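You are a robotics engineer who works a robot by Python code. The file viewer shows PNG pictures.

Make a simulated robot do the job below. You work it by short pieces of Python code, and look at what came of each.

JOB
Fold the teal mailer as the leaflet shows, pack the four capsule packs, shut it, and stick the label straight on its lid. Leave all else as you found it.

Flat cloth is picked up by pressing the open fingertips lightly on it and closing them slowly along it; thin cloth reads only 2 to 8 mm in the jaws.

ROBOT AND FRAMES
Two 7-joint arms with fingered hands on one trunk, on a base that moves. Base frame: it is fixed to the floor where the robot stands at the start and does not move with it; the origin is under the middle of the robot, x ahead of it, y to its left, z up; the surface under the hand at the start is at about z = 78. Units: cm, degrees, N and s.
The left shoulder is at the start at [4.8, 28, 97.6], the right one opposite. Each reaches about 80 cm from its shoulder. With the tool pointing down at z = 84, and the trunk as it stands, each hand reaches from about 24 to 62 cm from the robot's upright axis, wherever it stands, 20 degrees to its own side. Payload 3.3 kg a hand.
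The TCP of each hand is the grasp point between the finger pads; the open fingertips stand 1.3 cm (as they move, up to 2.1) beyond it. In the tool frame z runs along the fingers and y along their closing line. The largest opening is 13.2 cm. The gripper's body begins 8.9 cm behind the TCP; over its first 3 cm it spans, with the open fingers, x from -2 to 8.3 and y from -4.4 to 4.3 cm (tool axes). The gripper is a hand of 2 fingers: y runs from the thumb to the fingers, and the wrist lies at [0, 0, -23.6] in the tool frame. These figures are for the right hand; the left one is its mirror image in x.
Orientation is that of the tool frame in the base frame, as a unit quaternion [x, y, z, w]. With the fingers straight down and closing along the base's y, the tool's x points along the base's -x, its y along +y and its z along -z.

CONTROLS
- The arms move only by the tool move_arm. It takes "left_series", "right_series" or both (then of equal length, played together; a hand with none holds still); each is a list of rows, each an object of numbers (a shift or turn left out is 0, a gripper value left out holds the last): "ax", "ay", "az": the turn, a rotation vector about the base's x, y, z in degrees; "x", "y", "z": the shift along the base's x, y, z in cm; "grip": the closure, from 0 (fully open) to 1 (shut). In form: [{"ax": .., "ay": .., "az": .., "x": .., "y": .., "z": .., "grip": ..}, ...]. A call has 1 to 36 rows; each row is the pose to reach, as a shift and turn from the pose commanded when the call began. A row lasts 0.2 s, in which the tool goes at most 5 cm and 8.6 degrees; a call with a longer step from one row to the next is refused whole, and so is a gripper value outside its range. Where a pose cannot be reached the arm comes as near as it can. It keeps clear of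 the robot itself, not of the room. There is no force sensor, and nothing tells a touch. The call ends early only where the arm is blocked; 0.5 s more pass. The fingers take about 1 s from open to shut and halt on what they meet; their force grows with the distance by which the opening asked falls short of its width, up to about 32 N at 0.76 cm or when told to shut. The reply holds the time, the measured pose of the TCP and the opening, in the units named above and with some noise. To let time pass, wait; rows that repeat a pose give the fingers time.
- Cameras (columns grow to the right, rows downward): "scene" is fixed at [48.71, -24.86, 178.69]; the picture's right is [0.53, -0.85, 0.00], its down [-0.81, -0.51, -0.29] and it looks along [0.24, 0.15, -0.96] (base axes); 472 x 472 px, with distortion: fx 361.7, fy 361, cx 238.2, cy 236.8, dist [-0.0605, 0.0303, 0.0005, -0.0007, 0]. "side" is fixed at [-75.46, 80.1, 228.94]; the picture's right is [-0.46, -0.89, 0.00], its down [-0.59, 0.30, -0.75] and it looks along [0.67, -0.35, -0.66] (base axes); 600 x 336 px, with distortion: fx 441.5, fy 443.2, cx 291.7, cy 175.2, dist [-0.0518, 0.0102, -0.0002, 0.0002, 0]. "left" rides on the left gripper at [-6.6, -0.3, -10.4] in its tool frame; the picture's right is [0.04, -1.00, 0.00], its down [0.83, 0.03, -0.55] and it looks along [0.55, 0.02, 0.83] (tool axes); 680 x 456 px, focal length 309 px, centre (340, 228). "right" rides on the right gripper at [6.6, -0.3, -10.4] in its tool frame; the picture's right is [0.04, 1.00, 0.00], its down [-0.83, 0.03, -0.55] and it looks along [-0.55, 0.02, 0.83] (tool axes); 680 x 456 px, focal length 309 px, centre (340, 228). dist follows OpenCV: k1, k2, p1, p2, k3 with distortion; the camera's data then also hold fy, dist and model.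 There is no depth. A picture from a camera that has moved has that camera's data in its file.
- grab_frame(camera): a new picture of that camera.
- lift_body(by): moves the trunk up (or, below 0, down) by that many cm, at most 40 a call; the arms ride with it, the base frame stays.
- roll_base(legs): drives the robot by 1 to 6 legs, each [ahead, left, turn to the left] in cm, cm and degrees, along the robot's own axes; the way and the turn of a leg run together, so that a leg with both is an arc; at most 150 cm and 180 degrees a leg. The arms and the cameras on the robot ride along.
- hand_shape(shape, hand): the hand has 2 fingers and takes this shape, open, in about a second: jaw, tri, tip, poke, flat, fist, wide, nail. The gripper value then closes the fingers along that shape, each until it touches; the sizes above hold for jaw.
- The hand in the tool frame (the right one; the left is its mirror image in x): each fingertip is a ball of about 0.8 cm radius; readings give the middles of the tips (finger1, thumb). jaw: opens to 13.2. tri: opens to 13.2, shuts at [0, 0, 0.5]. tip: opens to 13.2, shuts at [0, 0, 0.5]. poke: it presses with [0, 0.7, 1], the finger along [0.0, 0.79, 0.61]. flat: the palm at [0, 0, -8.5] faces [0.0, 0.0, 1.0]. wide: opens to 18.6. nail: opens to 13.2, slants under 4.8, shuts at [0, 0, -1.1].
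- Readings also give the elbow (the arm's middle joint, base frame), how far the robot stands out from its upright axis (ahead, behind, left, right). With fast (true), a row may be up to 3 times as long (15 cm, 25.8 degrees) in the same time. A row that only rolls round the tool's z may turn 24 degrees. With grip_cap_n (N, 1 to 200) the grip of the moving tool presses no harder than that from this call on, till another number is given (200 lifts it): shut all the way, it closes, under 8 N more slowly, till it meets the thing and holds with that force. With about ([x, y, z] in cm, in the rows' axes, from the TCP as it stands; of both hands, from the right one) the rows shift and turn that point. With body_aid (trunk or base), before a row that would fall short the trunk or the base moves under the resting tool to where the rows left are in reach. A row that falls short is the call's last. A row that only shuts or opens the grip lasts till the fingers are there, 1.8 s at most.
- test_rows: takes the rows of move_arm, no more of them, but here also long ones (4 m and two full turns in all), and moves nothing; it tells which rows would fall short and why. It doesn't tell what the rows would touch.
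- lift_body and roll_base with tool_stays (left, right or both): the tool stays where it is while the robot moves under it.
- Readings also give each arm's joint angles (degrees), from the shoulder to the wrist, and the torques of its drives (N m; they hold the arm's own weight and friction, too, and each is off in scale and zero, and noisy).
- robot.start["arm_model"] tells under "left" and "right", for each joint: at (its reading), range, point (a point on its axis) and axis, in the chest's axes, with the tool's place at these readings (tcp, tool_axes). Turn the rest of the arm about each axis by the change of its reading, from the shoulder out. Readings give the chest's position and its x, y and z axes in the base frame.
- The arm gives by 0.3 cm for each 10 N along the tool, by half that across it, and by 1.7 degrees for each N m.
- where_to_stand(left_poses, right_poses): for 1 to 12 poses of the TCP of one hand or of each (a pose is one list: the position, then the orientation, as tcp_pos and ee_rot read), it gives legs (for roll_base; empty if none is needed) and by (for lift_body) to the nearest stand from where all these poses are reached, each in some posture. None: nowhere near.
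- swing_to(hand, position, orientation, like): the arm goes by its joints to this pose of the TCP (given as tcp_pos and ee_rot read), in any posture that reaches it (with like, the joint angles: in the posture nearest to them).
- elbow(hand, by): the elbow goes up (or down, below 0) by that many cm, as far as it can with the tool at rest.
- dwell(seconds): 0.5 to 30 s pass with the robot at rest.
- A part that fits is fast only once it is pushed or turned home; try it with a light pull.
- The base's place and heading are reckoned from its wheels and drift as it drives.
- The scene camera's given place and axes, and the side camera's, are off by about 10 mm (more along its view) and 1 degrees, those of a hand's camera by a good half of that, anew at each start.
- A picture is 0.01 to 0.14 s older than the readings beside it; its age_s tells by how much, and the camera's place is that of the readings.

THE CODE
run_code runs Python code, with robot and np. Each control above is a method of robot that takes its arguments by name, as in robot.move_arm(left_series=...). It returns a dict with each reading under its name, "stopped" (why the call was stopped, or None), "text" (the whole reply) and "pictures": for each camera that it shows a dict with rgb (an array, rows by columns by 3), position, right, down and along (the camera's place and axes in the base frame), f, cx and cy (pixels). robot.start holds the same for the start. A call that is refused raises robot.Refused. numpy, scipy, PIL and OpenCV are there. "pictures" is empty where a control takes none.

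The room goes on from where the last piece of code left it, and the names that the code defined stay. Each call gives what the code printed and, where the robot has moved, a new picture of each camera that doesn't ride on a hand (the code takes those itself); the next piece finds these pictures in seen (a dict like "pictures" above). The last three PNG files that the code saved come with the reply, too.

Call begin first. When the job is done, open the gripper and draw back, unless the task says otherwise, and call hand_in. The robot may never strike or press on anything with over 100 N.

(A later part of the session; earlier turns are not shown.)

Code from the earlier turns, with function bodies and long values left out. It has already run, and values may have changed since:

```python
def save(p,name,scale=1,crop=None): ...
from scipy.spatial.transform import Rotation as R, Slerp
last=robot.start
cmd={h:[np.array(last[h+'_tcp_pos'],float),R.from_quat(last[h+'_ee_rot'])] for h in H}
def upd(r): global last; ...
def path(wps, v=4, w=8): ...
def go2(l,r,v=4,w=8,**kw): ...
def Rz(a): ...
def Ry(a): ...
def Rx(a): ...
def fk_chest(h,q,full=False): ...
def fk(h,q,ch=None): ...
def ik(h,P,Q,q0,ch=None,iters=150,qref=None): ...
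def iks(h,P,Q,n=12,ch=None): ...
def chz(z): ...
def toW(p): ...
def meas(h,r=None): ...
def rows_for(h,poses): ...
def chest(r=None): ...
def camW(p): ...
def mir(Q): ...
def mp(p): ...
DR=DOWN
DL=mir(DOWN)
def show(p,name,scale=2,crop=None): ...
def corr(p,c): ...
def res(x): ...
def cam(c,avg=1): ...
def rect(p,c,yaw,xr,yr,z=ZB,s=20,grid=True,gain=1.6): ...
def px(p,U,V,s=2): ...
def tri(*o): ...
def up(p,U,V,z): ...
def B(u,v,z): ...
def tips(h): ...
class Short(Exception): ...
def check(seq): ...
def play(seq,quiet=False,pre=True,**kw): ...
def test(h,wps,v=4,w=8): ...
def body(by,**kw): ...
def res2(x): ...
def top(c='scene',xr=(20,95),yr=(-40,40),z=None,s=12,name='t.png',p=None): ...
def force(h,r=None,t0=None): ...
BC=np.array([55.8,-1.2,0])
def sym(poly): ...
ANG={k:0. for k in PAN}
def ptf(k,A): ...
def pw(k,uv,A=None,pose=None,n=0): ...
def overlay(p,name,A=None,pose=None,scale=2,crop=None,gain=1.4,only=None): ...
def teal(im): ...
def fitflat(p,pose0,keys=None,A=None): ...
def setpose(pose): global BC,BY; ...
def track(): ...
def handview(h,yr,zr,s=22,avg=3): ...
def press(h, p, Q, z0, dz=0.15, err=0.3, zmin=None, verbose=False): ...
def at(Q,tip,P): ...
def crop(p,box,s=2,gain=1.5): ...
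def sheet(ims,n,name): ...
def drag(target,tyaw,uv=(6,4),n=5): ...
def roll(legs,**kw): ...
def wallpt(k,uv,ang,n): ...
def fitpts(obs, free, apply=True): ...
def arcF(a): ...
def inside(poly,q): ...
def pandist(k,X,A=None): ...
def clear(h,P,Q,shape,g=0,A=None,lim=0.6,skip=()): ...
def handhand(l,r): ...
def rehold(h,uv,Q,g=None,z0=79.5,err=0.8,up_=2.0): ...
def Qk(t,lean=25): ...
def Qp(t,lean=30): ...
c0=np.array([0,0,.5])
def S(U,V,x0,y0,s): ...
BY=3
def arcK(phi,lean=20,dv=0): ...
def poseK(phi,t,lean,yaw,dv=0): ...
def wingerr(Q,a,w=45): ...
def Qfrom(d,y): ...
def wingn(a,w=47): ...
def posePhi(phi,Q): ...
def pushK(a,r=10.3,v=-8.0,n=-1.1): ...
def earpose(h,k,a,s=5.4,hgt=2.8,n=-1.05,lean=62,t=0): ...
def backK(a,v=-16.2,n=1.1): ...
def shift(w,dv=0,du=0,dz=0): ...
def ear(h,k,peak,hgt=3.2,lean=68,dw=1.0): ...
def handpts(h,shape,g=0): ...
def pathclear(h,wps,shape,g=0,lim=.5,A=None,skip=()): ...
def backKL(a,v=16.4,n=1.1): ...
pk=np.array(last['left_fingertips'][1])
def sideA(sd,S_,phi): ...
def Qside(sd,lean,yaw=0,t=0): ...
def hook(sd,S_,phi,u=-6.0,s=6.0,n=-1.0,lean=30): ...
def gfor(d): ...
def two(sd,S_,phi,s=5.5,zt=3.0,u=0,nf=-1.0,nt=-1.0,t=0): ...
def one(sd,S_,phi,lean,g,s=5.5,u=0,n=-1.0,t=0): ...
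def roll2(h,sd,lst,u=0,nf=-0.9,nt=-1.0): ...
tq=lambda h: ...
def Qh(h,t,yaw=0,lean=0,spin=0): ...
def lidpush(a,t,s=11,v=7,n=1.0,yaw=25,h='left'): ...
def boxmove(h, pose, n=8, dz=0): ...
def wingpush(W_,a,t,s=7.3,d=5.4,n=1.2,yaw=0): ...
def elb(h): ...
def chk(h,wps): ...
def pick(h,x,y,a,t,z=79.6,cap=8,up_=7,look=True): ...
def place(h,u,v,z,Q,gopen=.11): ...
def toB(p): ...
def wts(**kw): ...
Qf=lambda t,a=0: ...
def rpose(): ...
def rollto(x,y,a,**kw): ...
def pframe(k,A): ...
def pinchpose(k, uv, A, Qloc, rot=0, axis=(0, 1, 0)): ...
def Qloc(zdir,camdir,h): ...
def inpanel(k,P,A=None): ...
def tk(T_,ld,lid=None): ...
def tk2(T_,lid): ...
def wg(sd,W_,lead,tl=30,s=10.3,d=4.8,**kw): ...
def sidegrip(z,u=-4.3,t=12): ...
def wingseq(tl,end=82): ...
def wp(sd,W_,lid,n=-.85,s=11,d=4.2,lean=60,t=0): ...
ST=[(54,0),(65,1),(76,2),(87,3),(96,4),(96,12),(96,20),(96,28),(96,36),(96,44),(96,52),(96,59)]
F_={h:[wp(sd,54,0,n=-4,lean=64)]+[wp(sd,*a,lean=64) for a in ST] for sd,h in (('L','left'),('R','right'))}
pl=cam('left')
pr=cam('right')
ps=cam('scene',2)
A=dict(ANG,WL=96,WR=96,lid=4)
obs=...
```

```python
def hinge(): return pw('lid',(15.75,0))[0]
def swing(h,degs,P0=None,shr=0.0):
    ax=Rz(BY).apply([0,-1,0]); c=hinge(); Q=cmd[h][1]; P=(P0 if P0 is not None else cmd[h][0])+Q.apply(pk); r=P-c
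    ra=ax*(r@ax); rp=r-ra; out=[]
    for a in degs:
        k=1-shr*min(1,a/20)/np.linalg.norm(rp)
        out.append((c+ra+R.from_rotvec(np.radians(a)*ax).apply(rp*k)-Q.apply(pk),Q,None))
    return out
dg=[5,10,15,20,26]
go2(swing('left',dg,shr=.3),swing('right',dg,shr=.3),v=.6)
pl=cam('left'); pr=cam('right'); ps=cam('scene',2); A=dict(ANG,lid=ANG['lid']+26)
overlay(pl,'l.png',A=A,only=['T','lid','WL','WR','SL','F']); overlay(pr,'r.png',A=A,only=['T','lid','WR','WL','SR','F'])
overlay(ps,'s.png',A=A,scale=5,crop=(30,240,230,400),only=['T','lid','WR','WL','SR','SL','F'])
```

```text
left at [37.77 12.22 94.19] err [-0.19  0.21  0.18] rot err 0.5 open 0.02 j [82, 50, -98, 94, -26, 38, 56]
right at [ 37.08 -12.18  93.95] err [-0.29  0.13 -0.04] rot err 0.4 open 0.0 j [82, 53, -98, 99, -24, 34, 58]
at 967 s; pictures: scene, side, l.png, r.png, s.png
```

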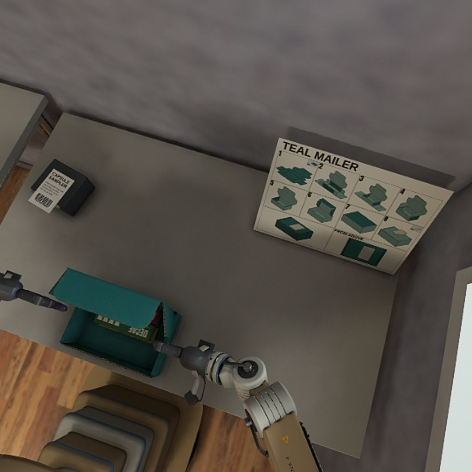

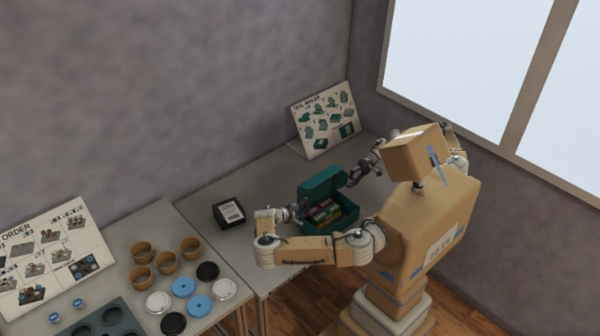

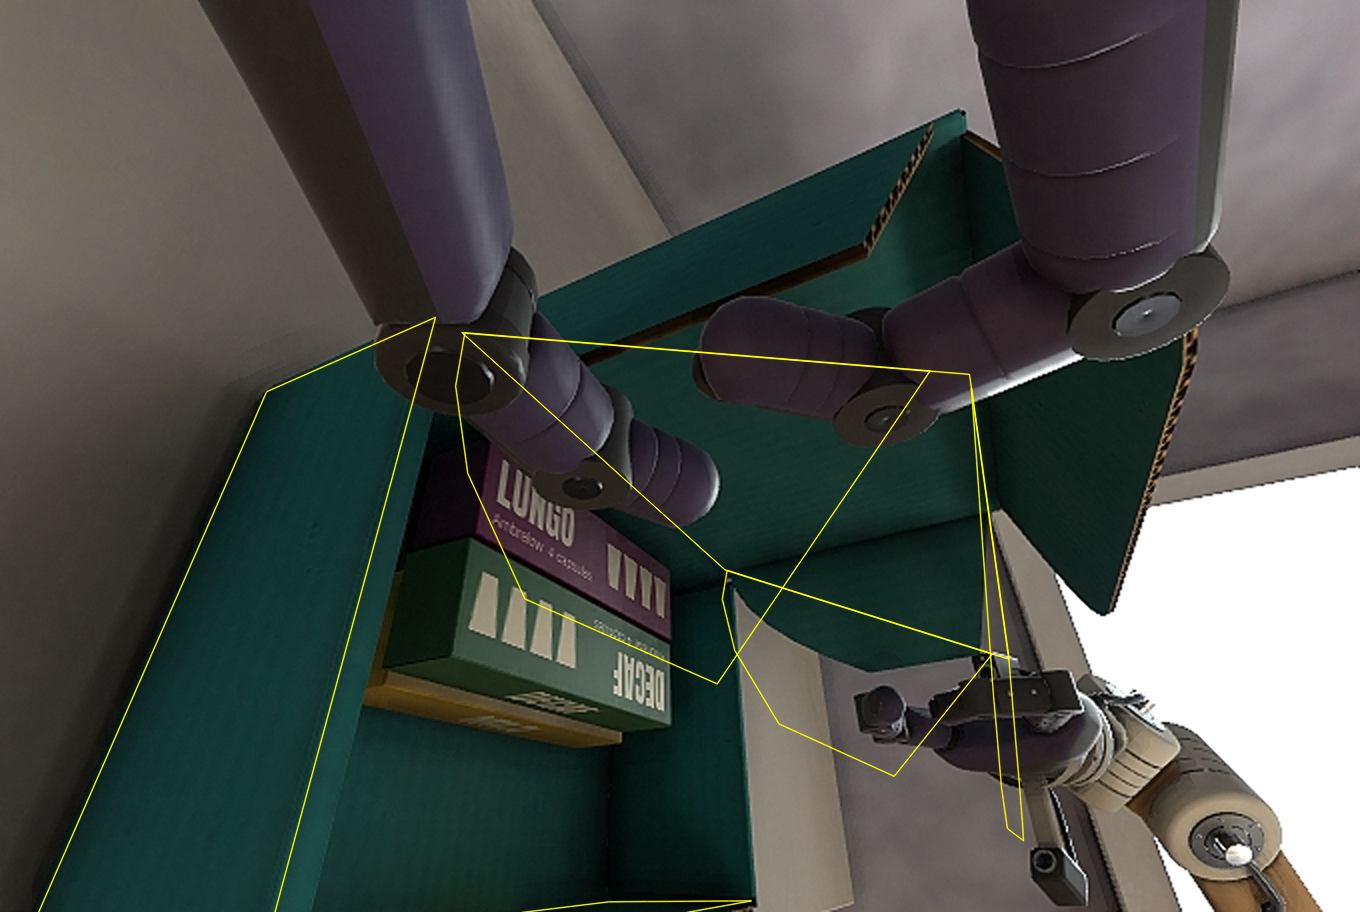

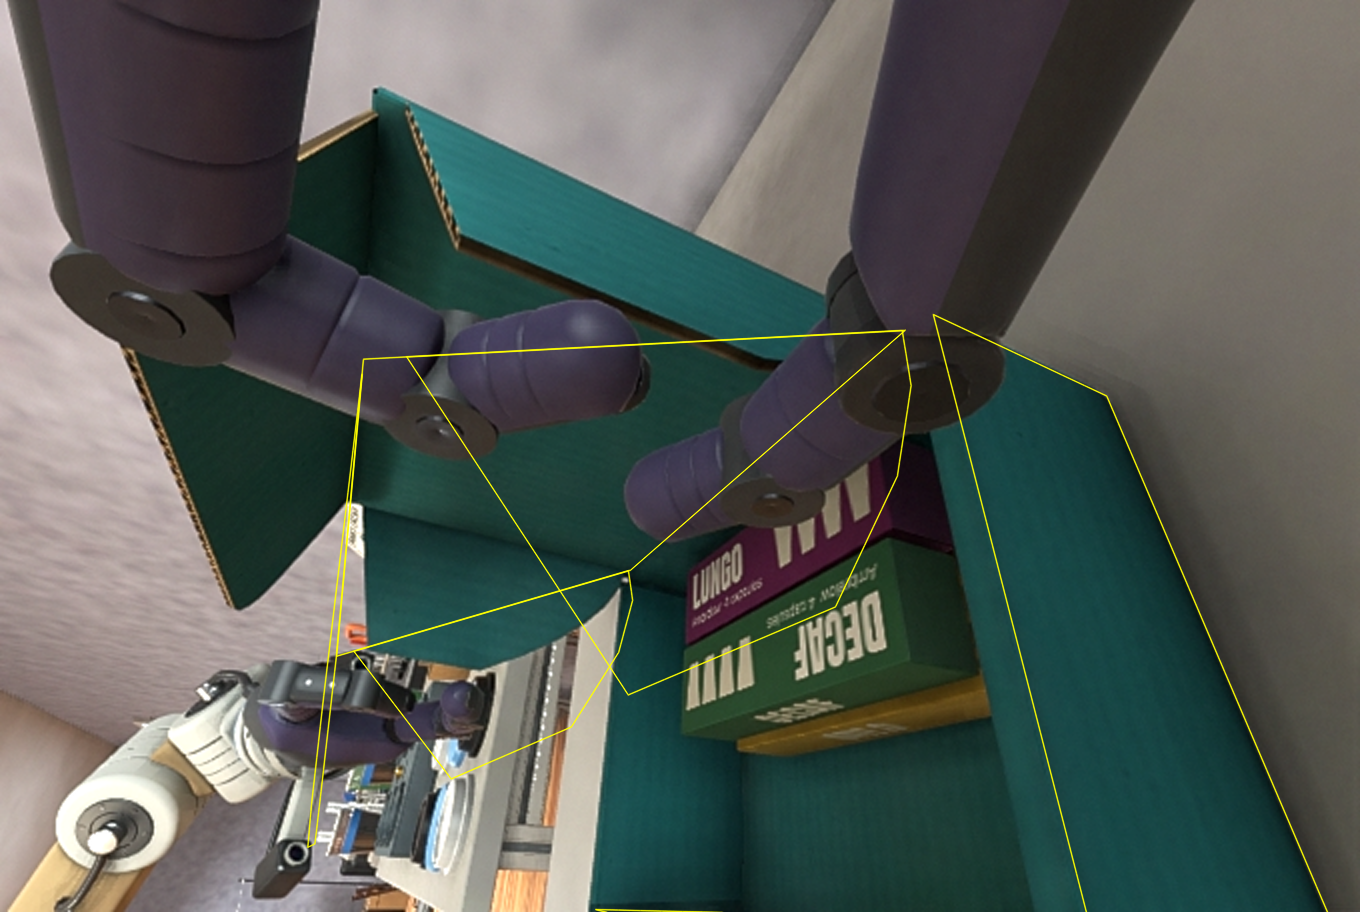

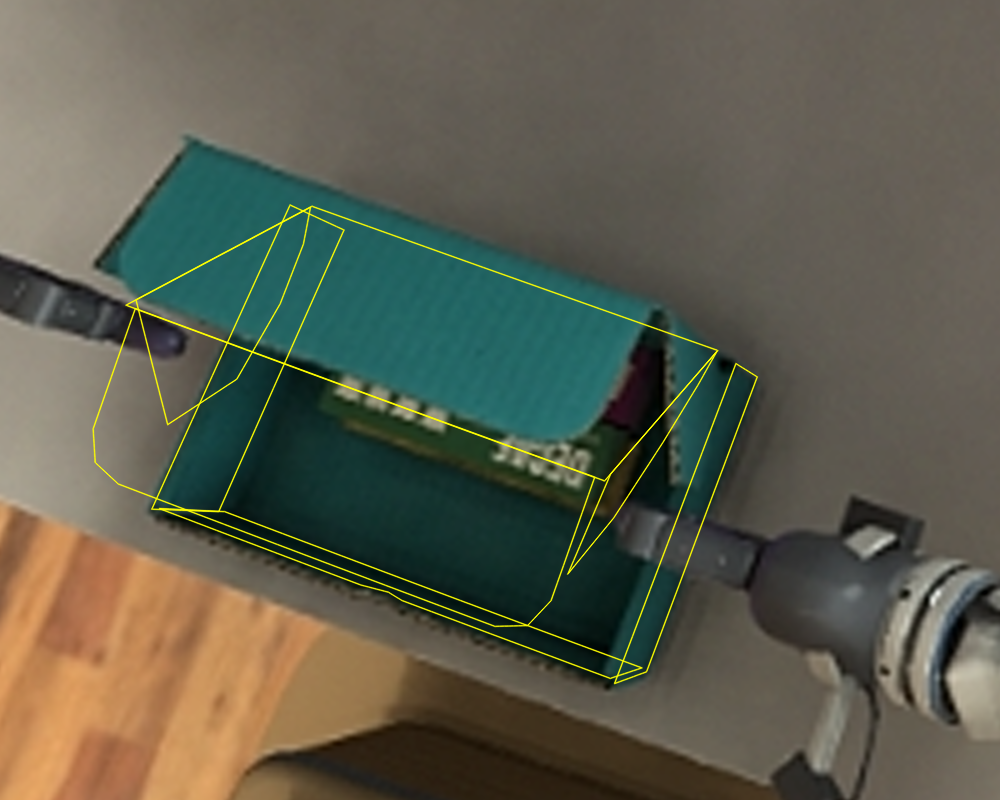

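```python
go2([shift(cmd['left'],8,-3,2)],[shift(cmd['right'],-8,-3,2)],v=2.5,quiet=True)
go2([((32,26,96),Qside('L',25),None)],[((32,-26,96),Qside('R',25),None)],v=3,quiet=True)
upd(robot.hand_shape(shape='jaw',hand='left')); upd(robot.hand_shape(shape='jaw',hand='right'))
ANG.update(WL=68,WR=68,lid=1)
go2([(None,None,.7)],[(None,None,.7)],quiet=True)
hi=sidegrip(91); lo=sidegrip(83)
for h,a_,b_ in zip(('left','right'),hi,lo): print(h,chk(h,a_+b_),pathclear(h,a_+b_,'jaw',.7,lim=1.1))
go2(*hi,v=3,quiet=True); go2(*lo,v=1.5,quiet=True)
go2([(None,None,1)],[(None,None,1)],grip_cap_n=12); upd(robot.dwell(seconds=.5))
tgt=(40.5,0.0,0.0)
go2(boxmove('left',tgt,n=3),boxmove('right',tgt,n=3),v=1,w=3); setpose(tgt)
go2([(None,None,.7)],[(None,None,.7)],quiet=True); go2(*sidegrip(91),v=2,quiet=True)
go2([((33,29,101),Rz(-38)*Ry(-25)*DL,None)],[((33,-29,101),Rz(38)*Ry(-25)*DR,None)],v=3,quiet=True); go2([(None,None,0)],[(None,None,0)],quiet=True)
pl=cam('left',2); pr=cam('right',2)
overlay(pl,'l.png',only=['T','lid','WL','WR','SL','F']); overlay(pr,'r.png',only=['T','lid','WR','WL','SR','F'])
```

```text
left True {}
right True {}
left at [33.3  12.35 83.  ] err [ 0.02  0.21 -0.  ] rot err 0.5 open 0.72 j [101, 9, -116, 110, -66, -11, 98]
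right at [ 32.6  -11.95  83.02] err [-0.22  0.09  0.02] rot err 0.3 open 0.71 j [102, 8, -117, 111, -65, -11, 102]
left at [36.1  12.19 83.09] err [-0.1   0.09  0.09] rot err 0.5 open 0.72 j [101, 9, -116, 103, -65, -8, 93]
right at [ 35.92 -12.01  83.15] err [-0.28  0.09  0.15] rot err 0.5 open 0.71 j [103, 8, -119, 103, -62, -6, 94]
at 988 s; pictures: scene, side, l.png, r.png
```

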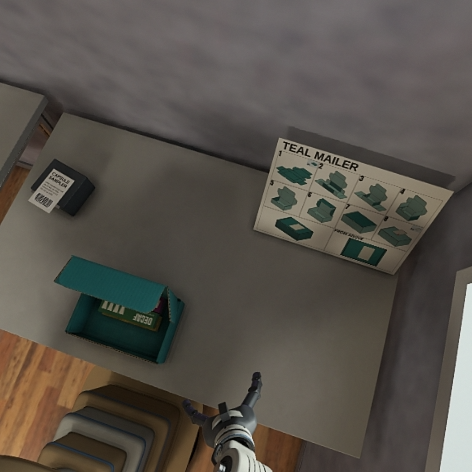

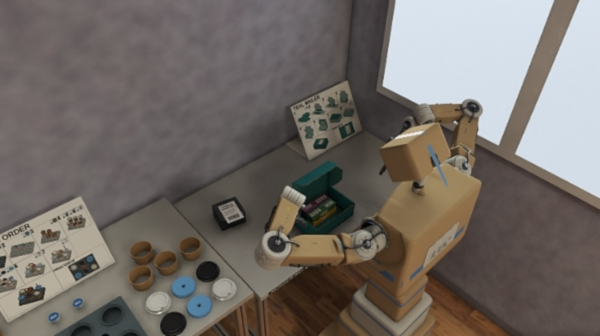

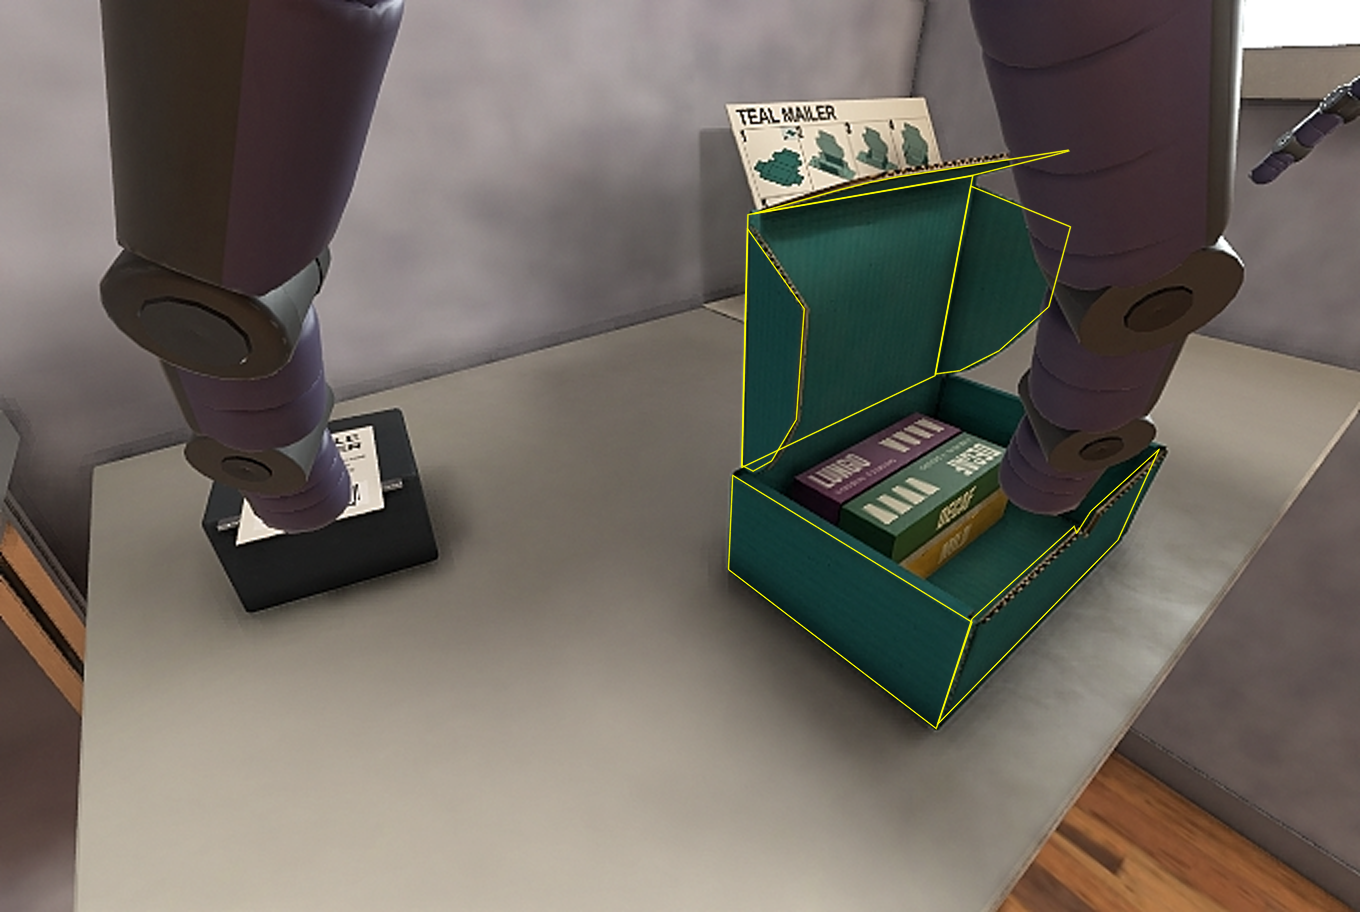

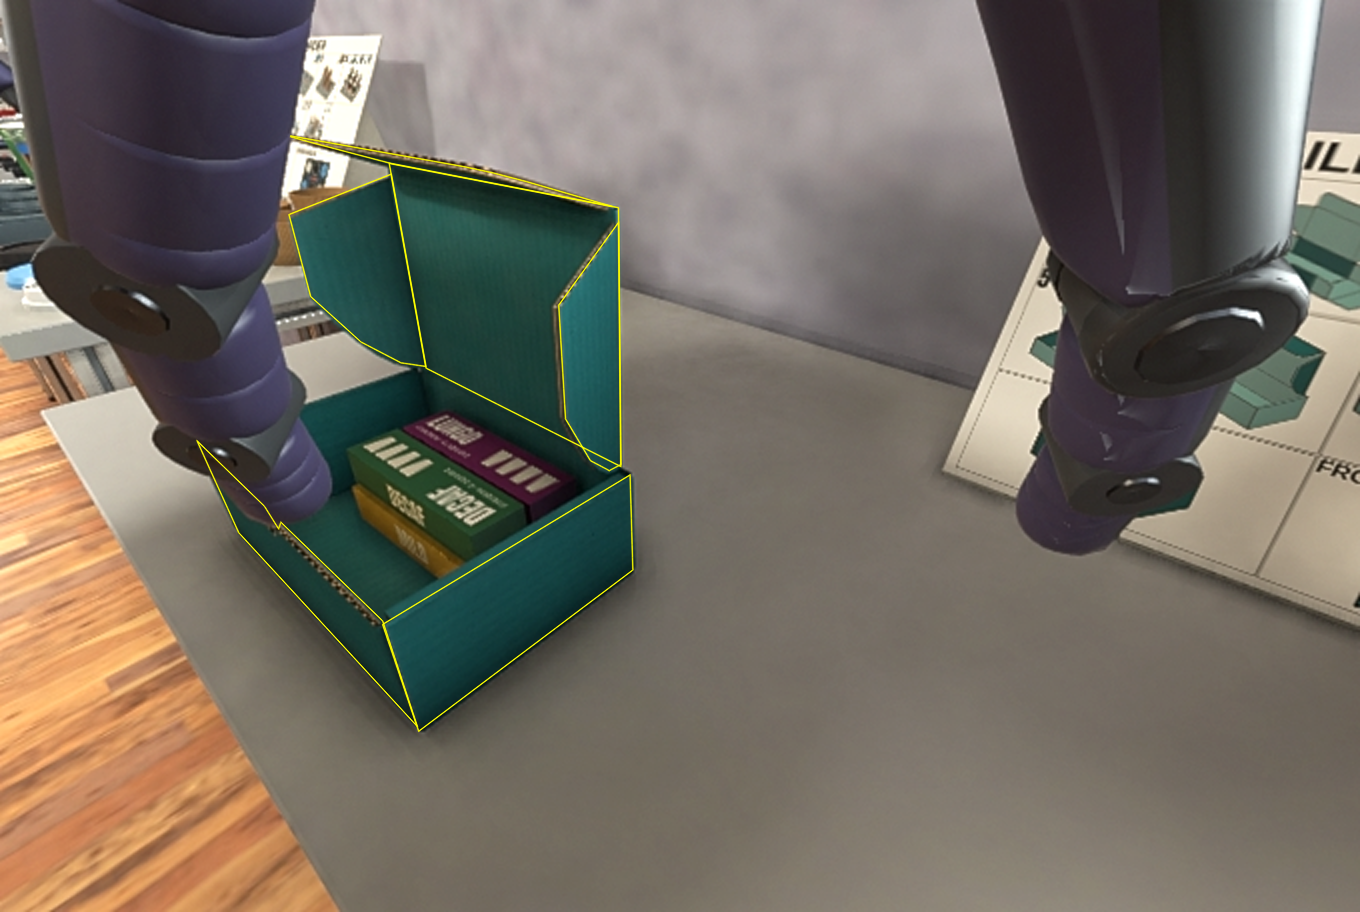

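```python
setpose((40.4,0,-0.2)); ANG.update(WL=69,WR=69)
def corner(sd,lid,dv=0,dn=0,gam=30,s=10.8,flip=False,vA=12.05,nA=3.87,vB=8.8,nB=-.95):
    sg=1 if sd=='L' else -1; h='left' if sd=='L' else 'right'
    a=np.array([15.75+s,sg*(vA+dv),nA+dn]); b=np.array([15.75+s,sg*(vB+dv),nB+dn])
    y=(b-a)/np.linalg.norm(b-a); diag=np.array([0,sg*(nA-nB),-(vA-vB)]); diag/=np.linalg.norm(diag)
    z=-np.cos(np.radians(gam))*np.array([1,0,0])-np.sin(np.radians(gam))*diag
    if flip: y=-y
    Ql_=R.from_matrix(np.c_[np.cross(y,z),y,z]); A=dict(ANG,lid=lid); F=pframe('lid',A); Q=F*Ql_
    return (pw('lid',(0,0),A)[0]+F.apply((a+b)/2)-Q.apply(c0),Q,None)
CS=[(1,5,-1.0),(1,2.0,-.3),(2,1,-.1),(3,0,0),(10,0,0),(18,0,0),(26,0,0),(34,0,0),(42,0,0),(50,0,0),(58,0,0)]
for gam,flip in ((25,False),(35,False),(30,True)):
    C={h:[corner(sd,*a,gam=gam,flip=flip) for a in CS] for sd,h in (('L','left'),('R','right'))}
    ok,t=check(path(C,3,8)); print(gam,flip,ok,t[:330])
    for i,W_ in ((0,69),(3,95),(10,95)): print('   ',np.round(C['left'][i][0],1),clear('left',*C['left'][i][:2],'jaw',.68,dict(ANG,lid=CS[i][0],WL=W_),lim=1),handhand((*C['left'][i][:2],'jaw',.68),(*C['right'][i][:2],'jaw',.68)))
```

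```text
25 False False left hand would fall short: row 12, 13, 14, 15, 16, 17, 18 (row 12: joint 3 at its end (1 is at the shoulder); short by 0.7 cm and 3.0 degrees; another posture of the arm reaches the last pose; with body_aid the robot looks for a place from which the rows are in reach) | right hand would fall short: row 12, 13, 14, 15, 16, 17, 1
    [48.8 15.6 97.3] {} (25.1, 'f1mid', 'f1mid')
    [47.4 10.6 97.3] {'lid:f1dist': 0.6, 'lid:f1distTIP': -0.2, 'WL:thdist': 0.8, 'WL:thdistTIP': 0.2} (15.1, 'f1mid', 'f1mid')
    [38.8 10.6 91.4] {'lid:f1dist': 0.6, 'lid:f1distTIP': -0.2, 'WL:thdist': 0.8, 'WL:thdistTIP': 0.2} (15.1, 'f1mid', 'f1mid')
35 False False left hand would fall short: row 11, 12, 13, 14, 15, 16, 17, 18 (row 11: joint 3 at its end (1 is at the shoulder); short by 0.7 cm and 4.0 degrees; another posture of the arm reaches the last pose; with body_aid the robot looks for a place from which the rows are in reach) | right hand would fall short: row 11, 12, 13, 14, 15, 1
    [48.9 15.6 97.2] {} (25.5, 'f1mid', 'f1mid')
    [47.4 10.6 97.2] {'lid:f1dist': 0.7, 'lid:f1distTIP': -0.2, 'WL:thdist': 0.9, 'WL:thdistTIP': 0.2} (15.5, 'f1mid', 'f1mid')
    [38.8 10.7 91.4] {'lid:f1dist': 0.7, 'lid:f1distTIP': -0.2, 'WL:thdist': 0.9, 'WL:thdistTIP': 0.2} (15.5, 'f1mid', 'f1mid')
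30 True False left hand would fall short: row 10, 11, 12, 13, 14, 15 (row 10: joint 3 at its end (1 is at the shoulder); short by 0.5 cm and 2.0 degrees; another posture of the arm reaches the last pose; with body_aid the robot looks for a place from which the rows are in reach) | right hand would fall short: row 11, 12, 13, 14, 15 (row 11: j
    [48.8 15.6 97.3] {} (25.9, 'thdistTIP', 'thdistTIP')
    [47.4 10.6 97.3] {'lid:thdist': 0.6, 'lid:thdistTIP': -0.0, 'WL:f1dist': 0.9, 'WL:f1distTIP': 0.1} (15.9, 'thdistTIP', 'thdistTIP')
    [38.8 10.6 91.4] {'lid:thdist': 0.6, 'lid:thdistTIP': -0.0, 'WL:f1dist': 0.9, 'WL:f1distTIP': 0.1} (15.9, 'thdistTIP', 'thdistTIP')
at 988 s; pictures: scene, side
```

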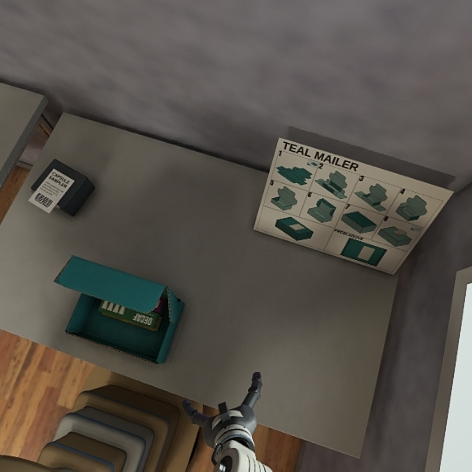

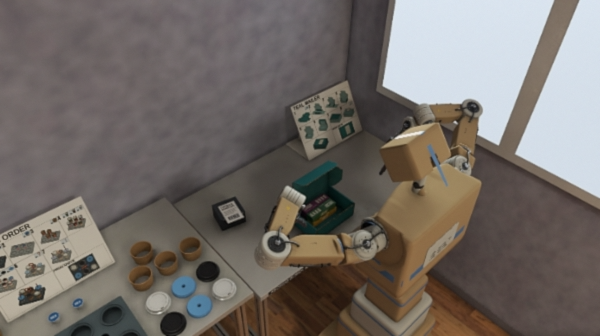

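```python
rollto(1.0,0,0)
for g0,g1 in ((15,50),(22,45),(10,55)):
    C={h:[corner(sd,*a,gam=g0+(g1-g0)*max(0,a[0]-3)/55) for a in CS] for sd,h in (('L','left'),('R','right'))}
    ok,t=check(path(C,3,8)); print(g0,g1,ok,t[:500])
    for i,W_ in ((0,69),(3,95),(10,95)): print('   ',np.round(C['left'][i][0],1),clear('left',*C['left'][i][:2],'jaw',.68,dict(ANG,lid=CS[i][0],WL=W_),lim=1),handhand((*C['left'][i][:2],'jaw',.68),(*C['right'][i][:2],'jaw',.68)))
```

```text
robot [ 1.27 -0.36] 0.10000000000000142 None
15 50 True every row is in reach
    [48.8 15.5 97.3] {} (22.0, 'cam', 'cam')
    [47.4 10.5 97.3] {'lid:f1dist': 0.6, 'lid:f1distTIP': -0.2, 'WL:thmid': 1.0, 'WL:thdist': 0.7, 'WL:thdistTIP': 0.2} (12.0, 'cam', 'cam')
    [38.9 10.7 91.4] {'lid:f1dist': 0.8, 'lid:f1distTIP': -0.2, 'WL:thdistTIP': 0.2} (16.0, 'f1distTIP', 'f1distTIP')
22 45 True every row is in reach
    [48.8 15.6 97.3] {} (24.6, 'cam', 'cam')
    [47.4 10.6 97.3] {'lid:f1dist': 0.6, 'lid:f1distTIP': -0.2, 'WL:thdist': 0.8, 'WL:thdistTIP': 0.2} (14.6, 'cam', 'cam')
    [38.9 10.7 91.4] {'lid:f1dist': 0.8, 'lid:f1distTIP': -0.2, 'WL:thdistTIP': 0.2} (15.9, 'f1mid', 'f1mid')
10 55 True every row is in reach
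    [48.7 15.5 97.3] {} (19.9, 'cam', 'cam')
    [47.3 10.5 97.3] {'lid:f1dist': 0.5, 'lid:f1distTIP': -0.2, 'WL:thmid': 0.8, 'WL:thdist': 0.6, 'WL:thdistTIP': 0.2} (9.9, 'cam', 'cam')
    [39.  10.8 91.4] {'lid:f1dist': 0.8, 'lid:f1distTIP': -0.2, 'WL:thdistTIP': 0.2} (16.0, 'f1distTIP', 'f1distTIP')
at 989 s; pictures: scene, side
```

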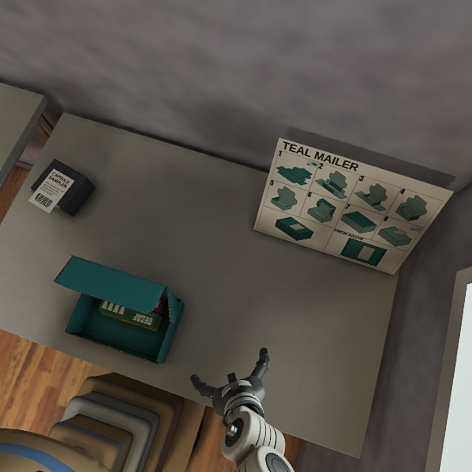

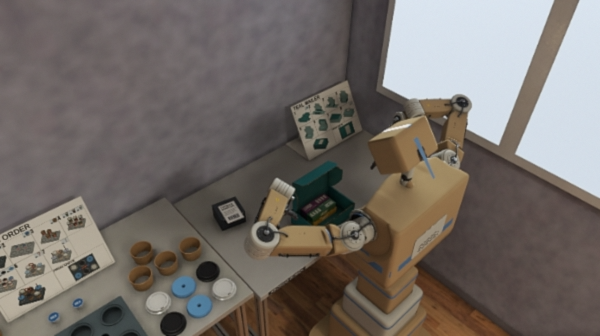

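```python
g0,g1=15,50
C={h:[corner(sd,*a,gam=g0+(g1-g0)*max(0,a[0]-3)/55) for a in CS] for sd,h in (('L','left'),('R','right'))}
PRE={h:[corner(sd,1,11,-1,gam=15,s=13)] for sd,h in (('L','left'),('R','right'))}
print(pathclear('left',PRE['left']+C['left'][:1],'jaw',.68,lim=1.5),pathclear('right',PRE['right']+C['right'][:1],'jaw',.68,lim=1.5))
go2([(None,None,.68)],[(None,None,.68)],quiet=True)
go2(PRE['left'],PRE['right'],v=3,quiet=True); go2(C['left'][:1],C['right'][:1],v=2,quiet=True)
print(last['left_fingertips'],last['right_fingertips'])
go2(C['left'][1:4],C['right'][1:4],v=.5); print(last['left_fingertips'],last['right_fingertips'])
pl=cam('left'); pr=cam('right'); ps=cam('scene',2); A=dict(ANG,lid=3,WL=95,WR=95)
overlay(pl,'l.png',A=A,only=['T','lid','WL','WR','SL','PL','F']); overlay(pr,'r.png',A=A,only=['T','lid','WR','WL','SR','PR','F'])
```

```text
{} {}
[[0.0, 2.95, 0.42], [0.0, -3.07, 0.41]] [[0.01, 2.92, 0.51], [-0.03, -3.0, 0.59]]
left at [47.07 10.63 97.4 ] err [-0.29  0.13  0.1 ] rot err 0.5 open 4.32 j [113, 2, -120, 57, -71, 48, 113]
right at [ 47.13 -10.53  97.16] err [-0.16  0.02 -0.14] rot err 0.3 open 4.45 j [113, 3, -118, 59, -71, 46, 114]
[[0.0, 2.95, 0.42], [0.01, -3.02, 0.52]] [[-0.03, 3.01, 0.57], [0.02, -3.05, 0.52]]
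at 1000 s; pictures: scene, side, l.png, r.png
```

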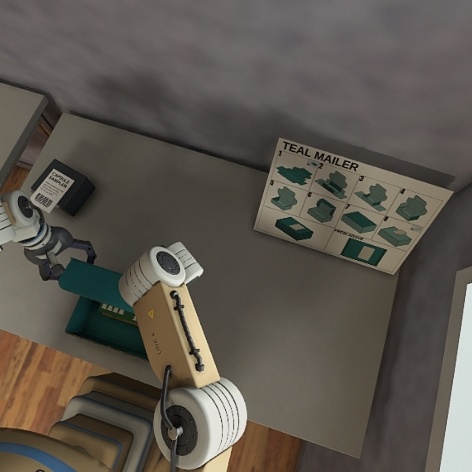

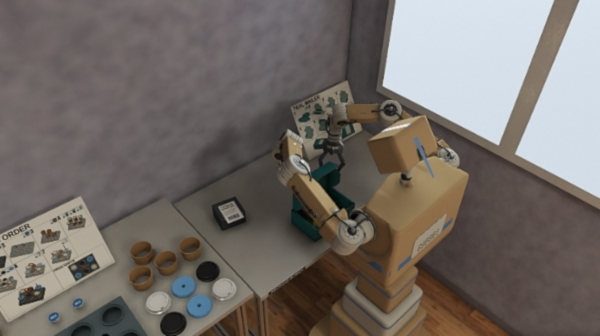

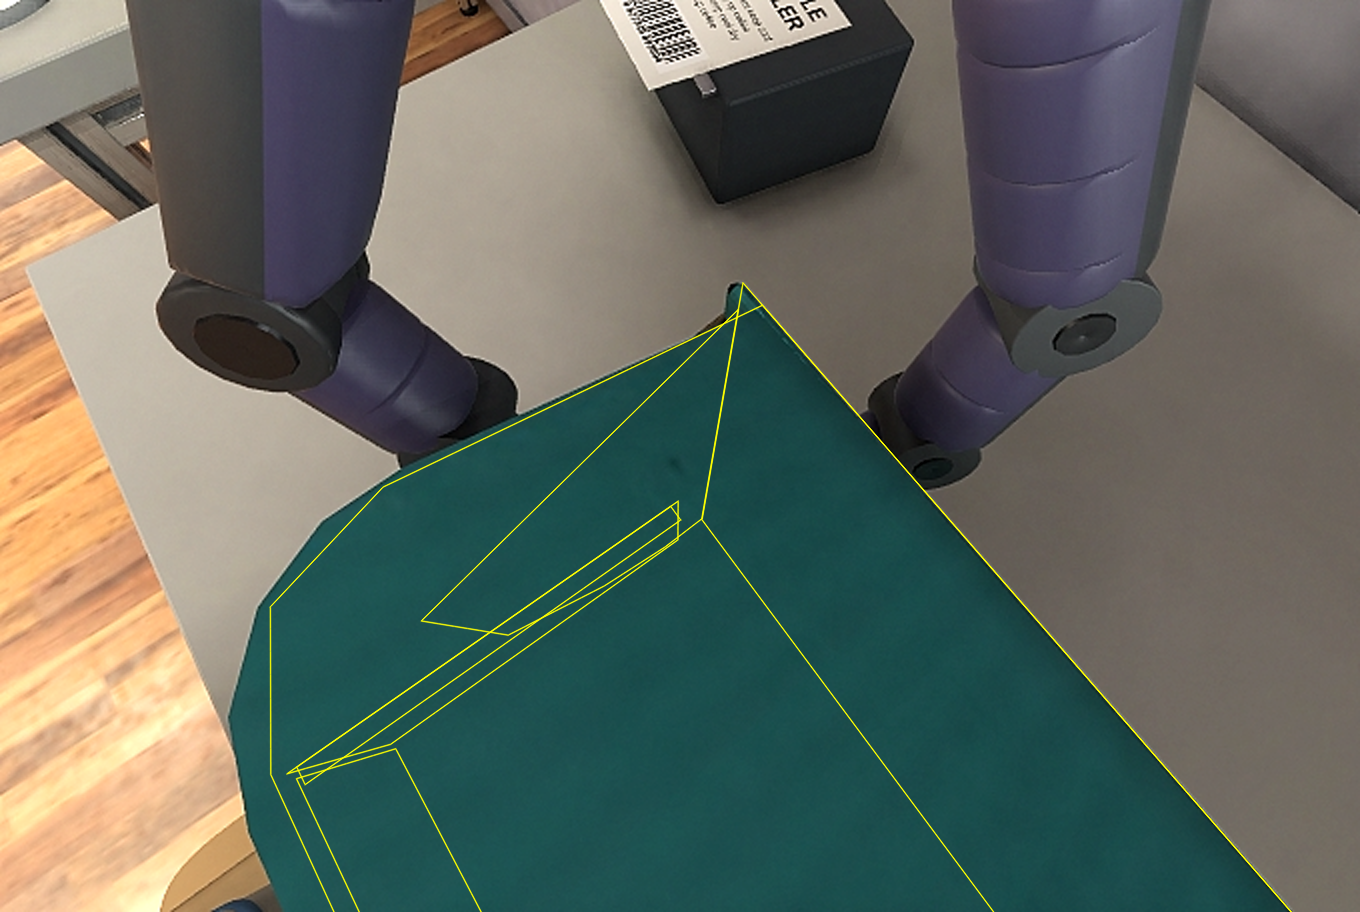

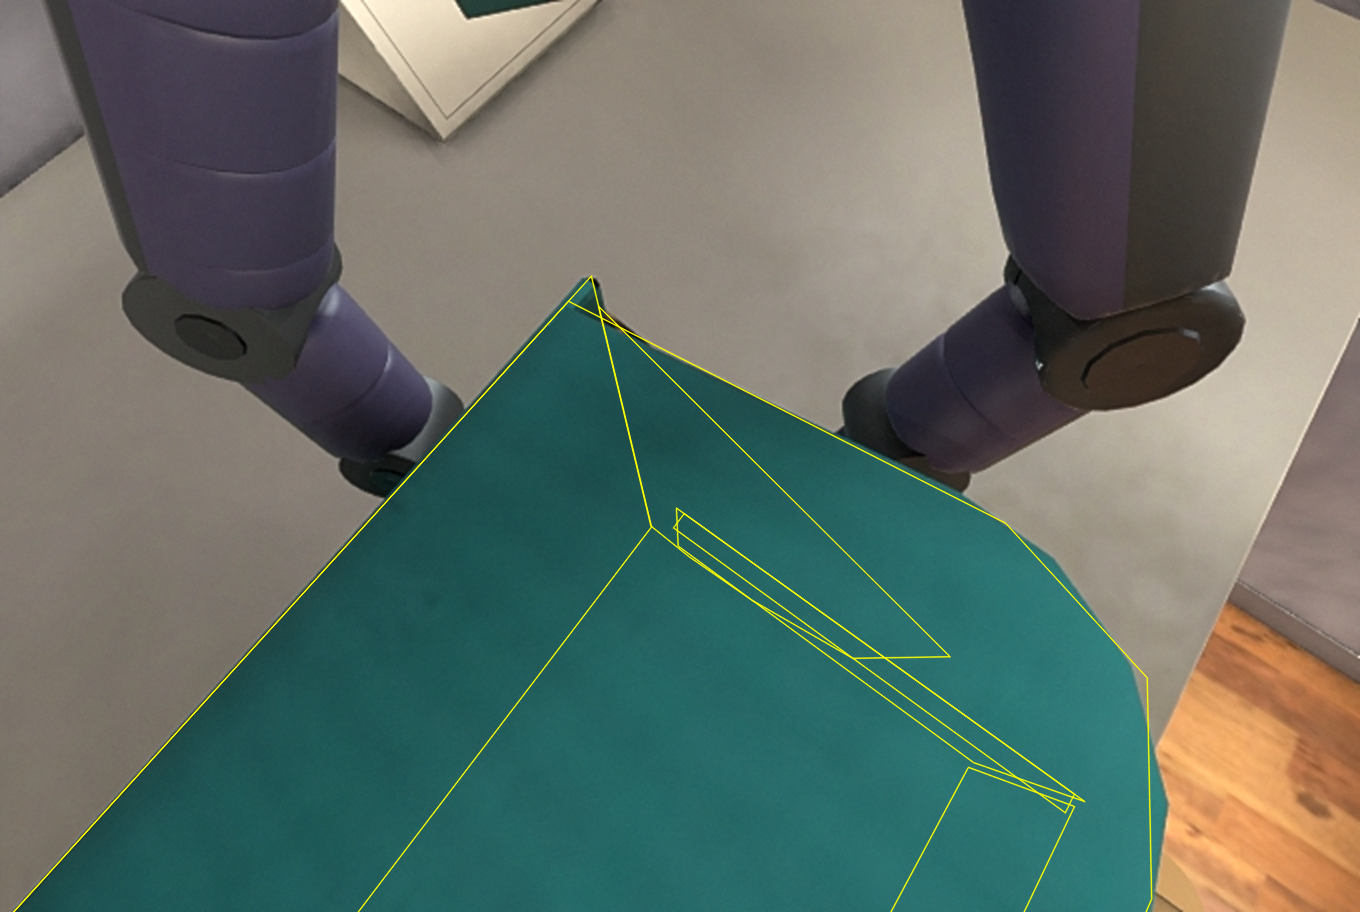

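```python
def boxtips(): return {h:np.round([Rz(-BY).apply(t-BC) for t in tips(h)],2).tolist() for h in ('left','right')}
print(boxtips())
go2(C['left'][4:7],C['right'][4:7],v=.5,w=4); print(boxtips())
pl=cam('left'); pr=cam('right'); ps=cam('scene',2); A=dict(ANG,lid=26,WL=95,WR=95)
overlay(pl,'l.png',A=A,only=['T','lid','WL','WR','SL','PL','F']); overlay(pr,'r.png',A=A,only=['T','lid','WR','WL','SR','PR','F'])
overlay(ps,'s.png',A=A,scale=5,crop=(30,230,230,390),only=['T','lid','WR','WL','SR','SL','F'])
```

```text
{'left': [[9.0, 8.9, 96.98], [4.06, 12.26, 96.91]], 'right': [[9.19, -8.72, 96.59], [4.15, -12.1, 96.67]]}
left at [42.81 10.73 96.07] err [-0.33  0.11  0.23] rot err 0.3 open 3.73 j [107, 31, -100, 103, -59, 14, 128]
right at [ 42.84 -10.69  95.95] err [-0.23 -0.05  0.11] rot err 0.3 open 4.25 j [107, 31, -101, 104, -59, 13, 129]
{'left': [[4.39, 9.13, 96.42], [0.39, 12.05, 94.78]], 'right': [[4.68, -8.86, 96.41], [0.17, -12.14, 94.49]]}
at 1003 s; pictures: scene, side, l.png, r.png, s.png
```

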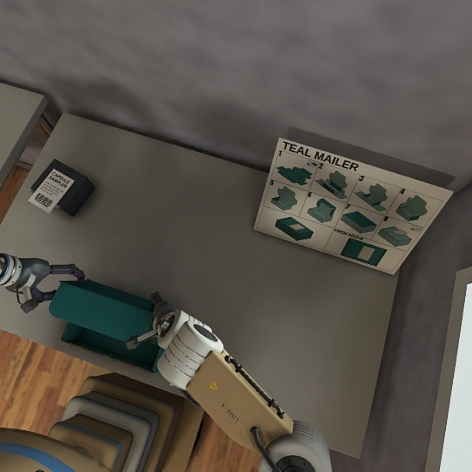

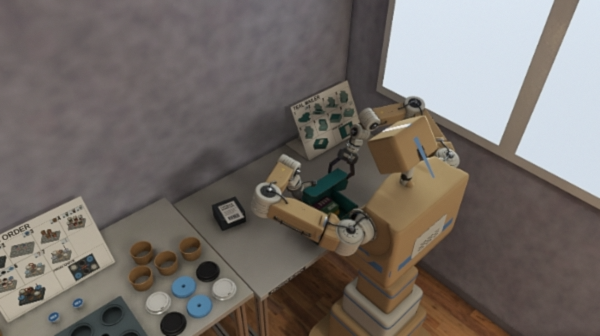

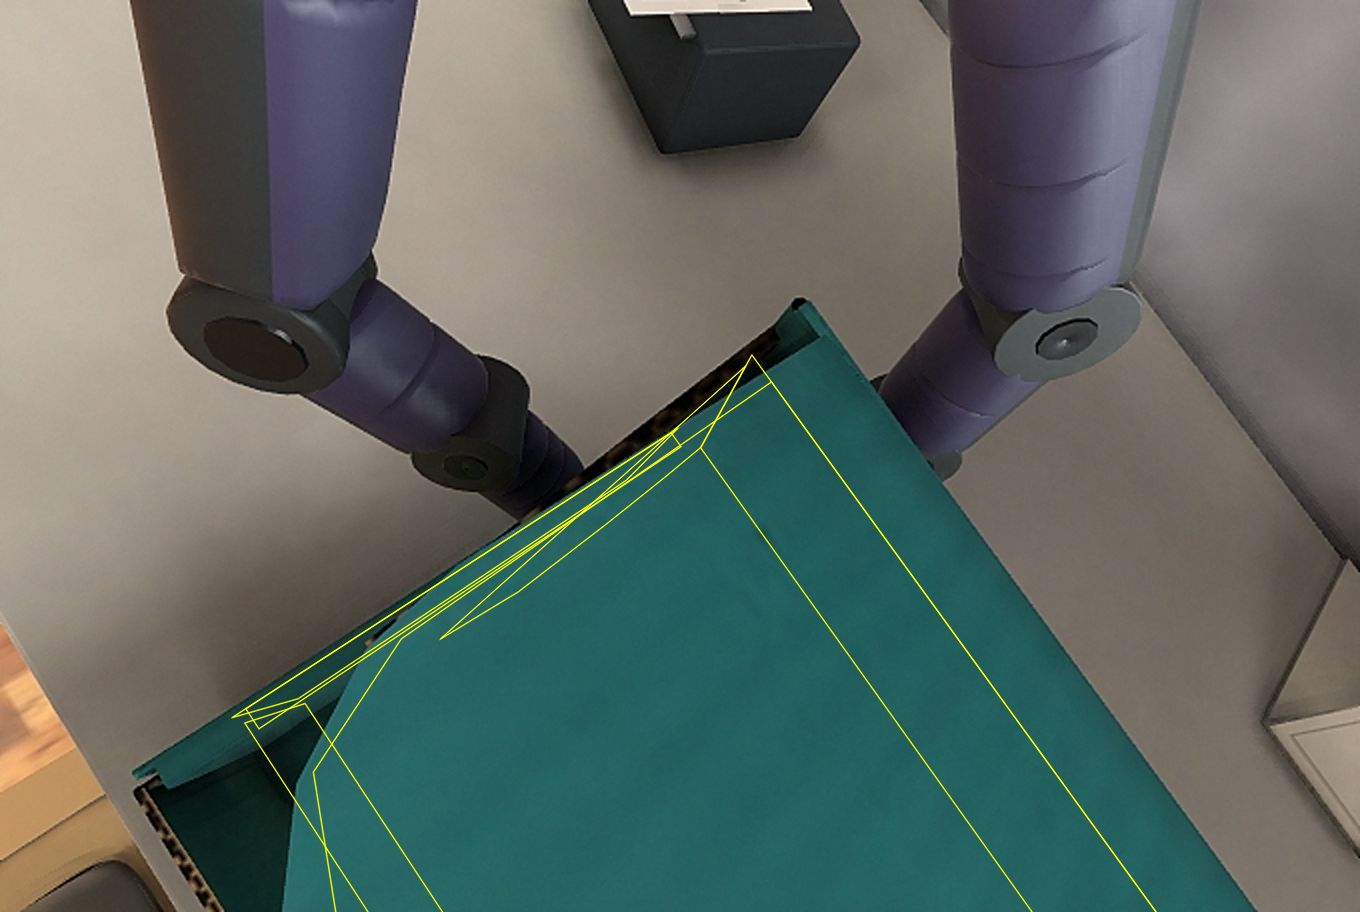

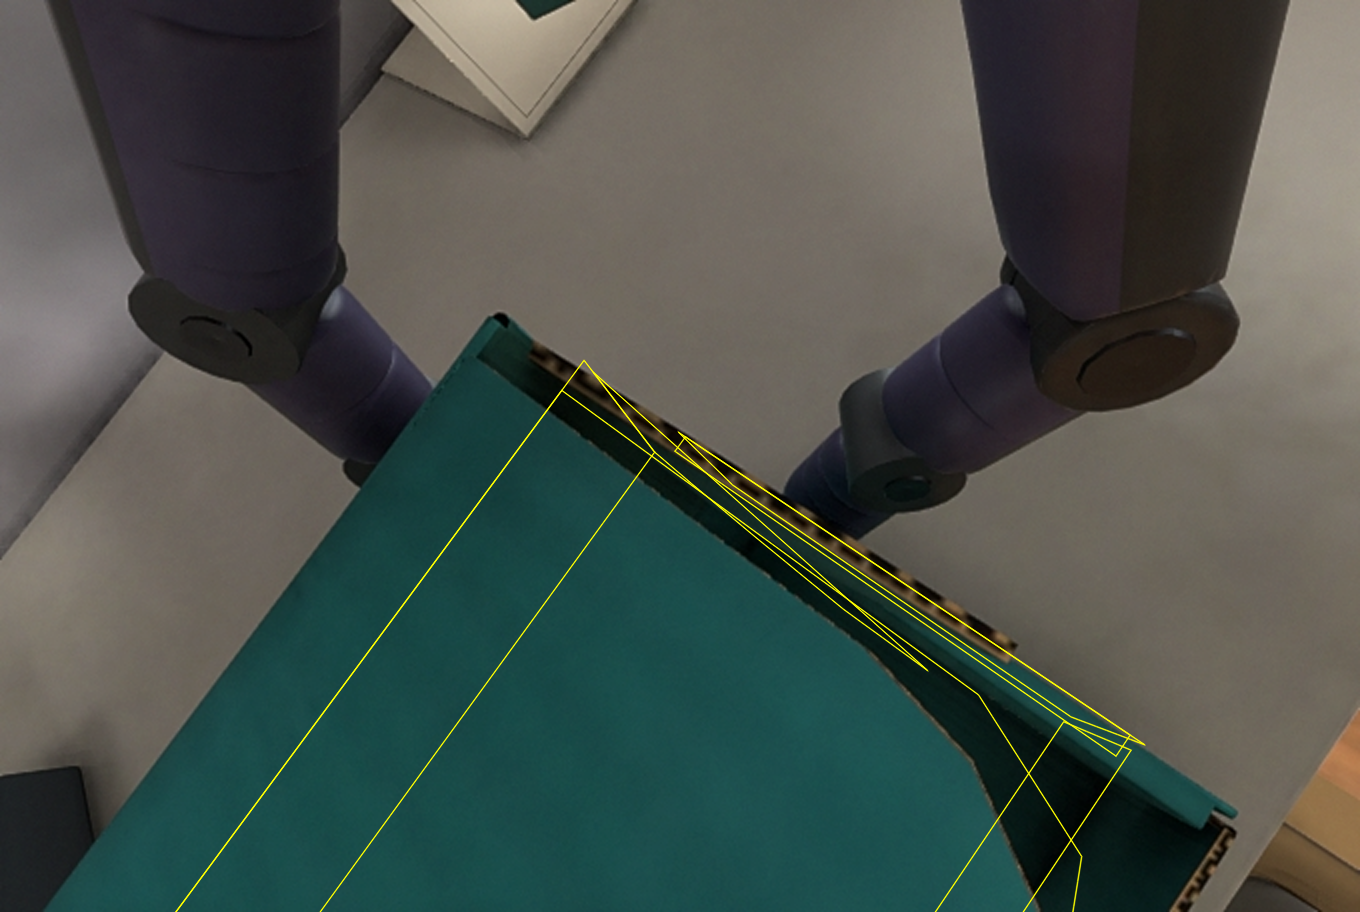

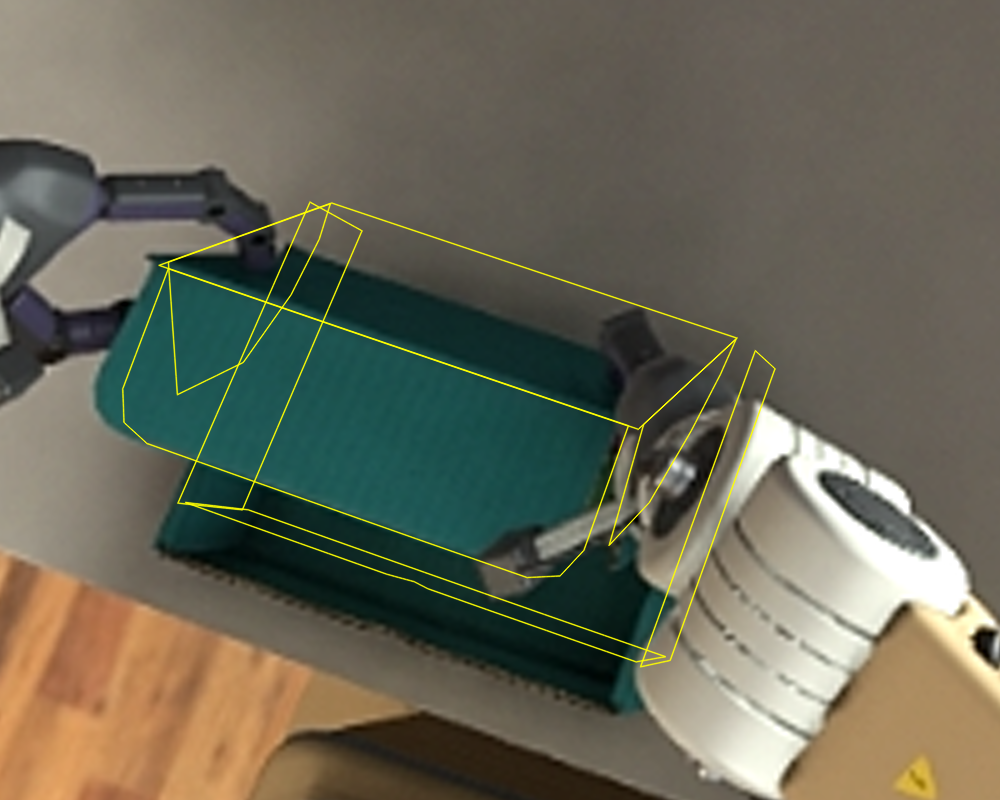

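```python
ANG.update(lid=13,WL=88,WR=88); setpose((37.8,0,-.2))
obs=[(pl,'lid',(31.1,11.2),802,300),(pl,'WL',(28,18.05),368,644),(pl,'SL',(-8,20.15),135,774),(pl,'F',(-15.65,12),138,792),
(pr,'lid',(31.1,-11.2),498,315),(pr,'WR',(28,-18.05),1014,652),(pr,'SR',(-8,-20.15),1236,812),(pr,'F',(-15.65,-12),1232,830),
(ps,'lid',(31.1,11.2),*S(150,257,30,230,5)),(ps,'F',(-15.65,12),*S(162,551,30,230,5)),(ps,'F',(-15.65,-12),*S(615,712,30,230,5))]
fitpts(obs,['x','y','a','lid','WL','WR'])
print(boxtips())
for h,k in (('left','WL'),('right','WR')): print(h,'A',inpanel(k,tips(h)[1]),'B',inpanel('lid',tips(h)[0]))
overlay(pl,'l.png',only=['T','lid','WL','SL','PL','F']); overlay(pr,'r.png',only=['T','lid','WR','SR','PR','F'])
sd=robot.grab_frame(camera='side')['pictures']['side']; save(np.clip(sd['rgb']*1.5,0,255).astype(np.uint8),'side.png',8,(270,140,390,250))
```

```text
{'x': 37.99, 'y': 0.14, 'a': 0.19, 'lid': 14.8, 'WL': 92.53, 'WR': 87.45} res [ 3.  -0.1 -7.2  2.1  5.1 -4.9 -0.7  1.5 -3.9 -0.8  7.9  1.4 -6.  -2.9 -0.3  3.5  0.  -0.9  0.1  0.1  0.5 -0.5]
{'left': [[6.87, 8.96, 96.42], [2.88, 11.9, 94.78]], 'right': [[7.04, -9.04, 96.41], [2.5, -12.29, 94.49]]}
left A [25.43 14.69 -0.86] B [26.22  8.96 -0.71]
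right A [ 25.23 -15.2   -0.91] B [26.18 -9.04 -0.88]
at 1003 s; pictures: l.png, r.png, side.png
```

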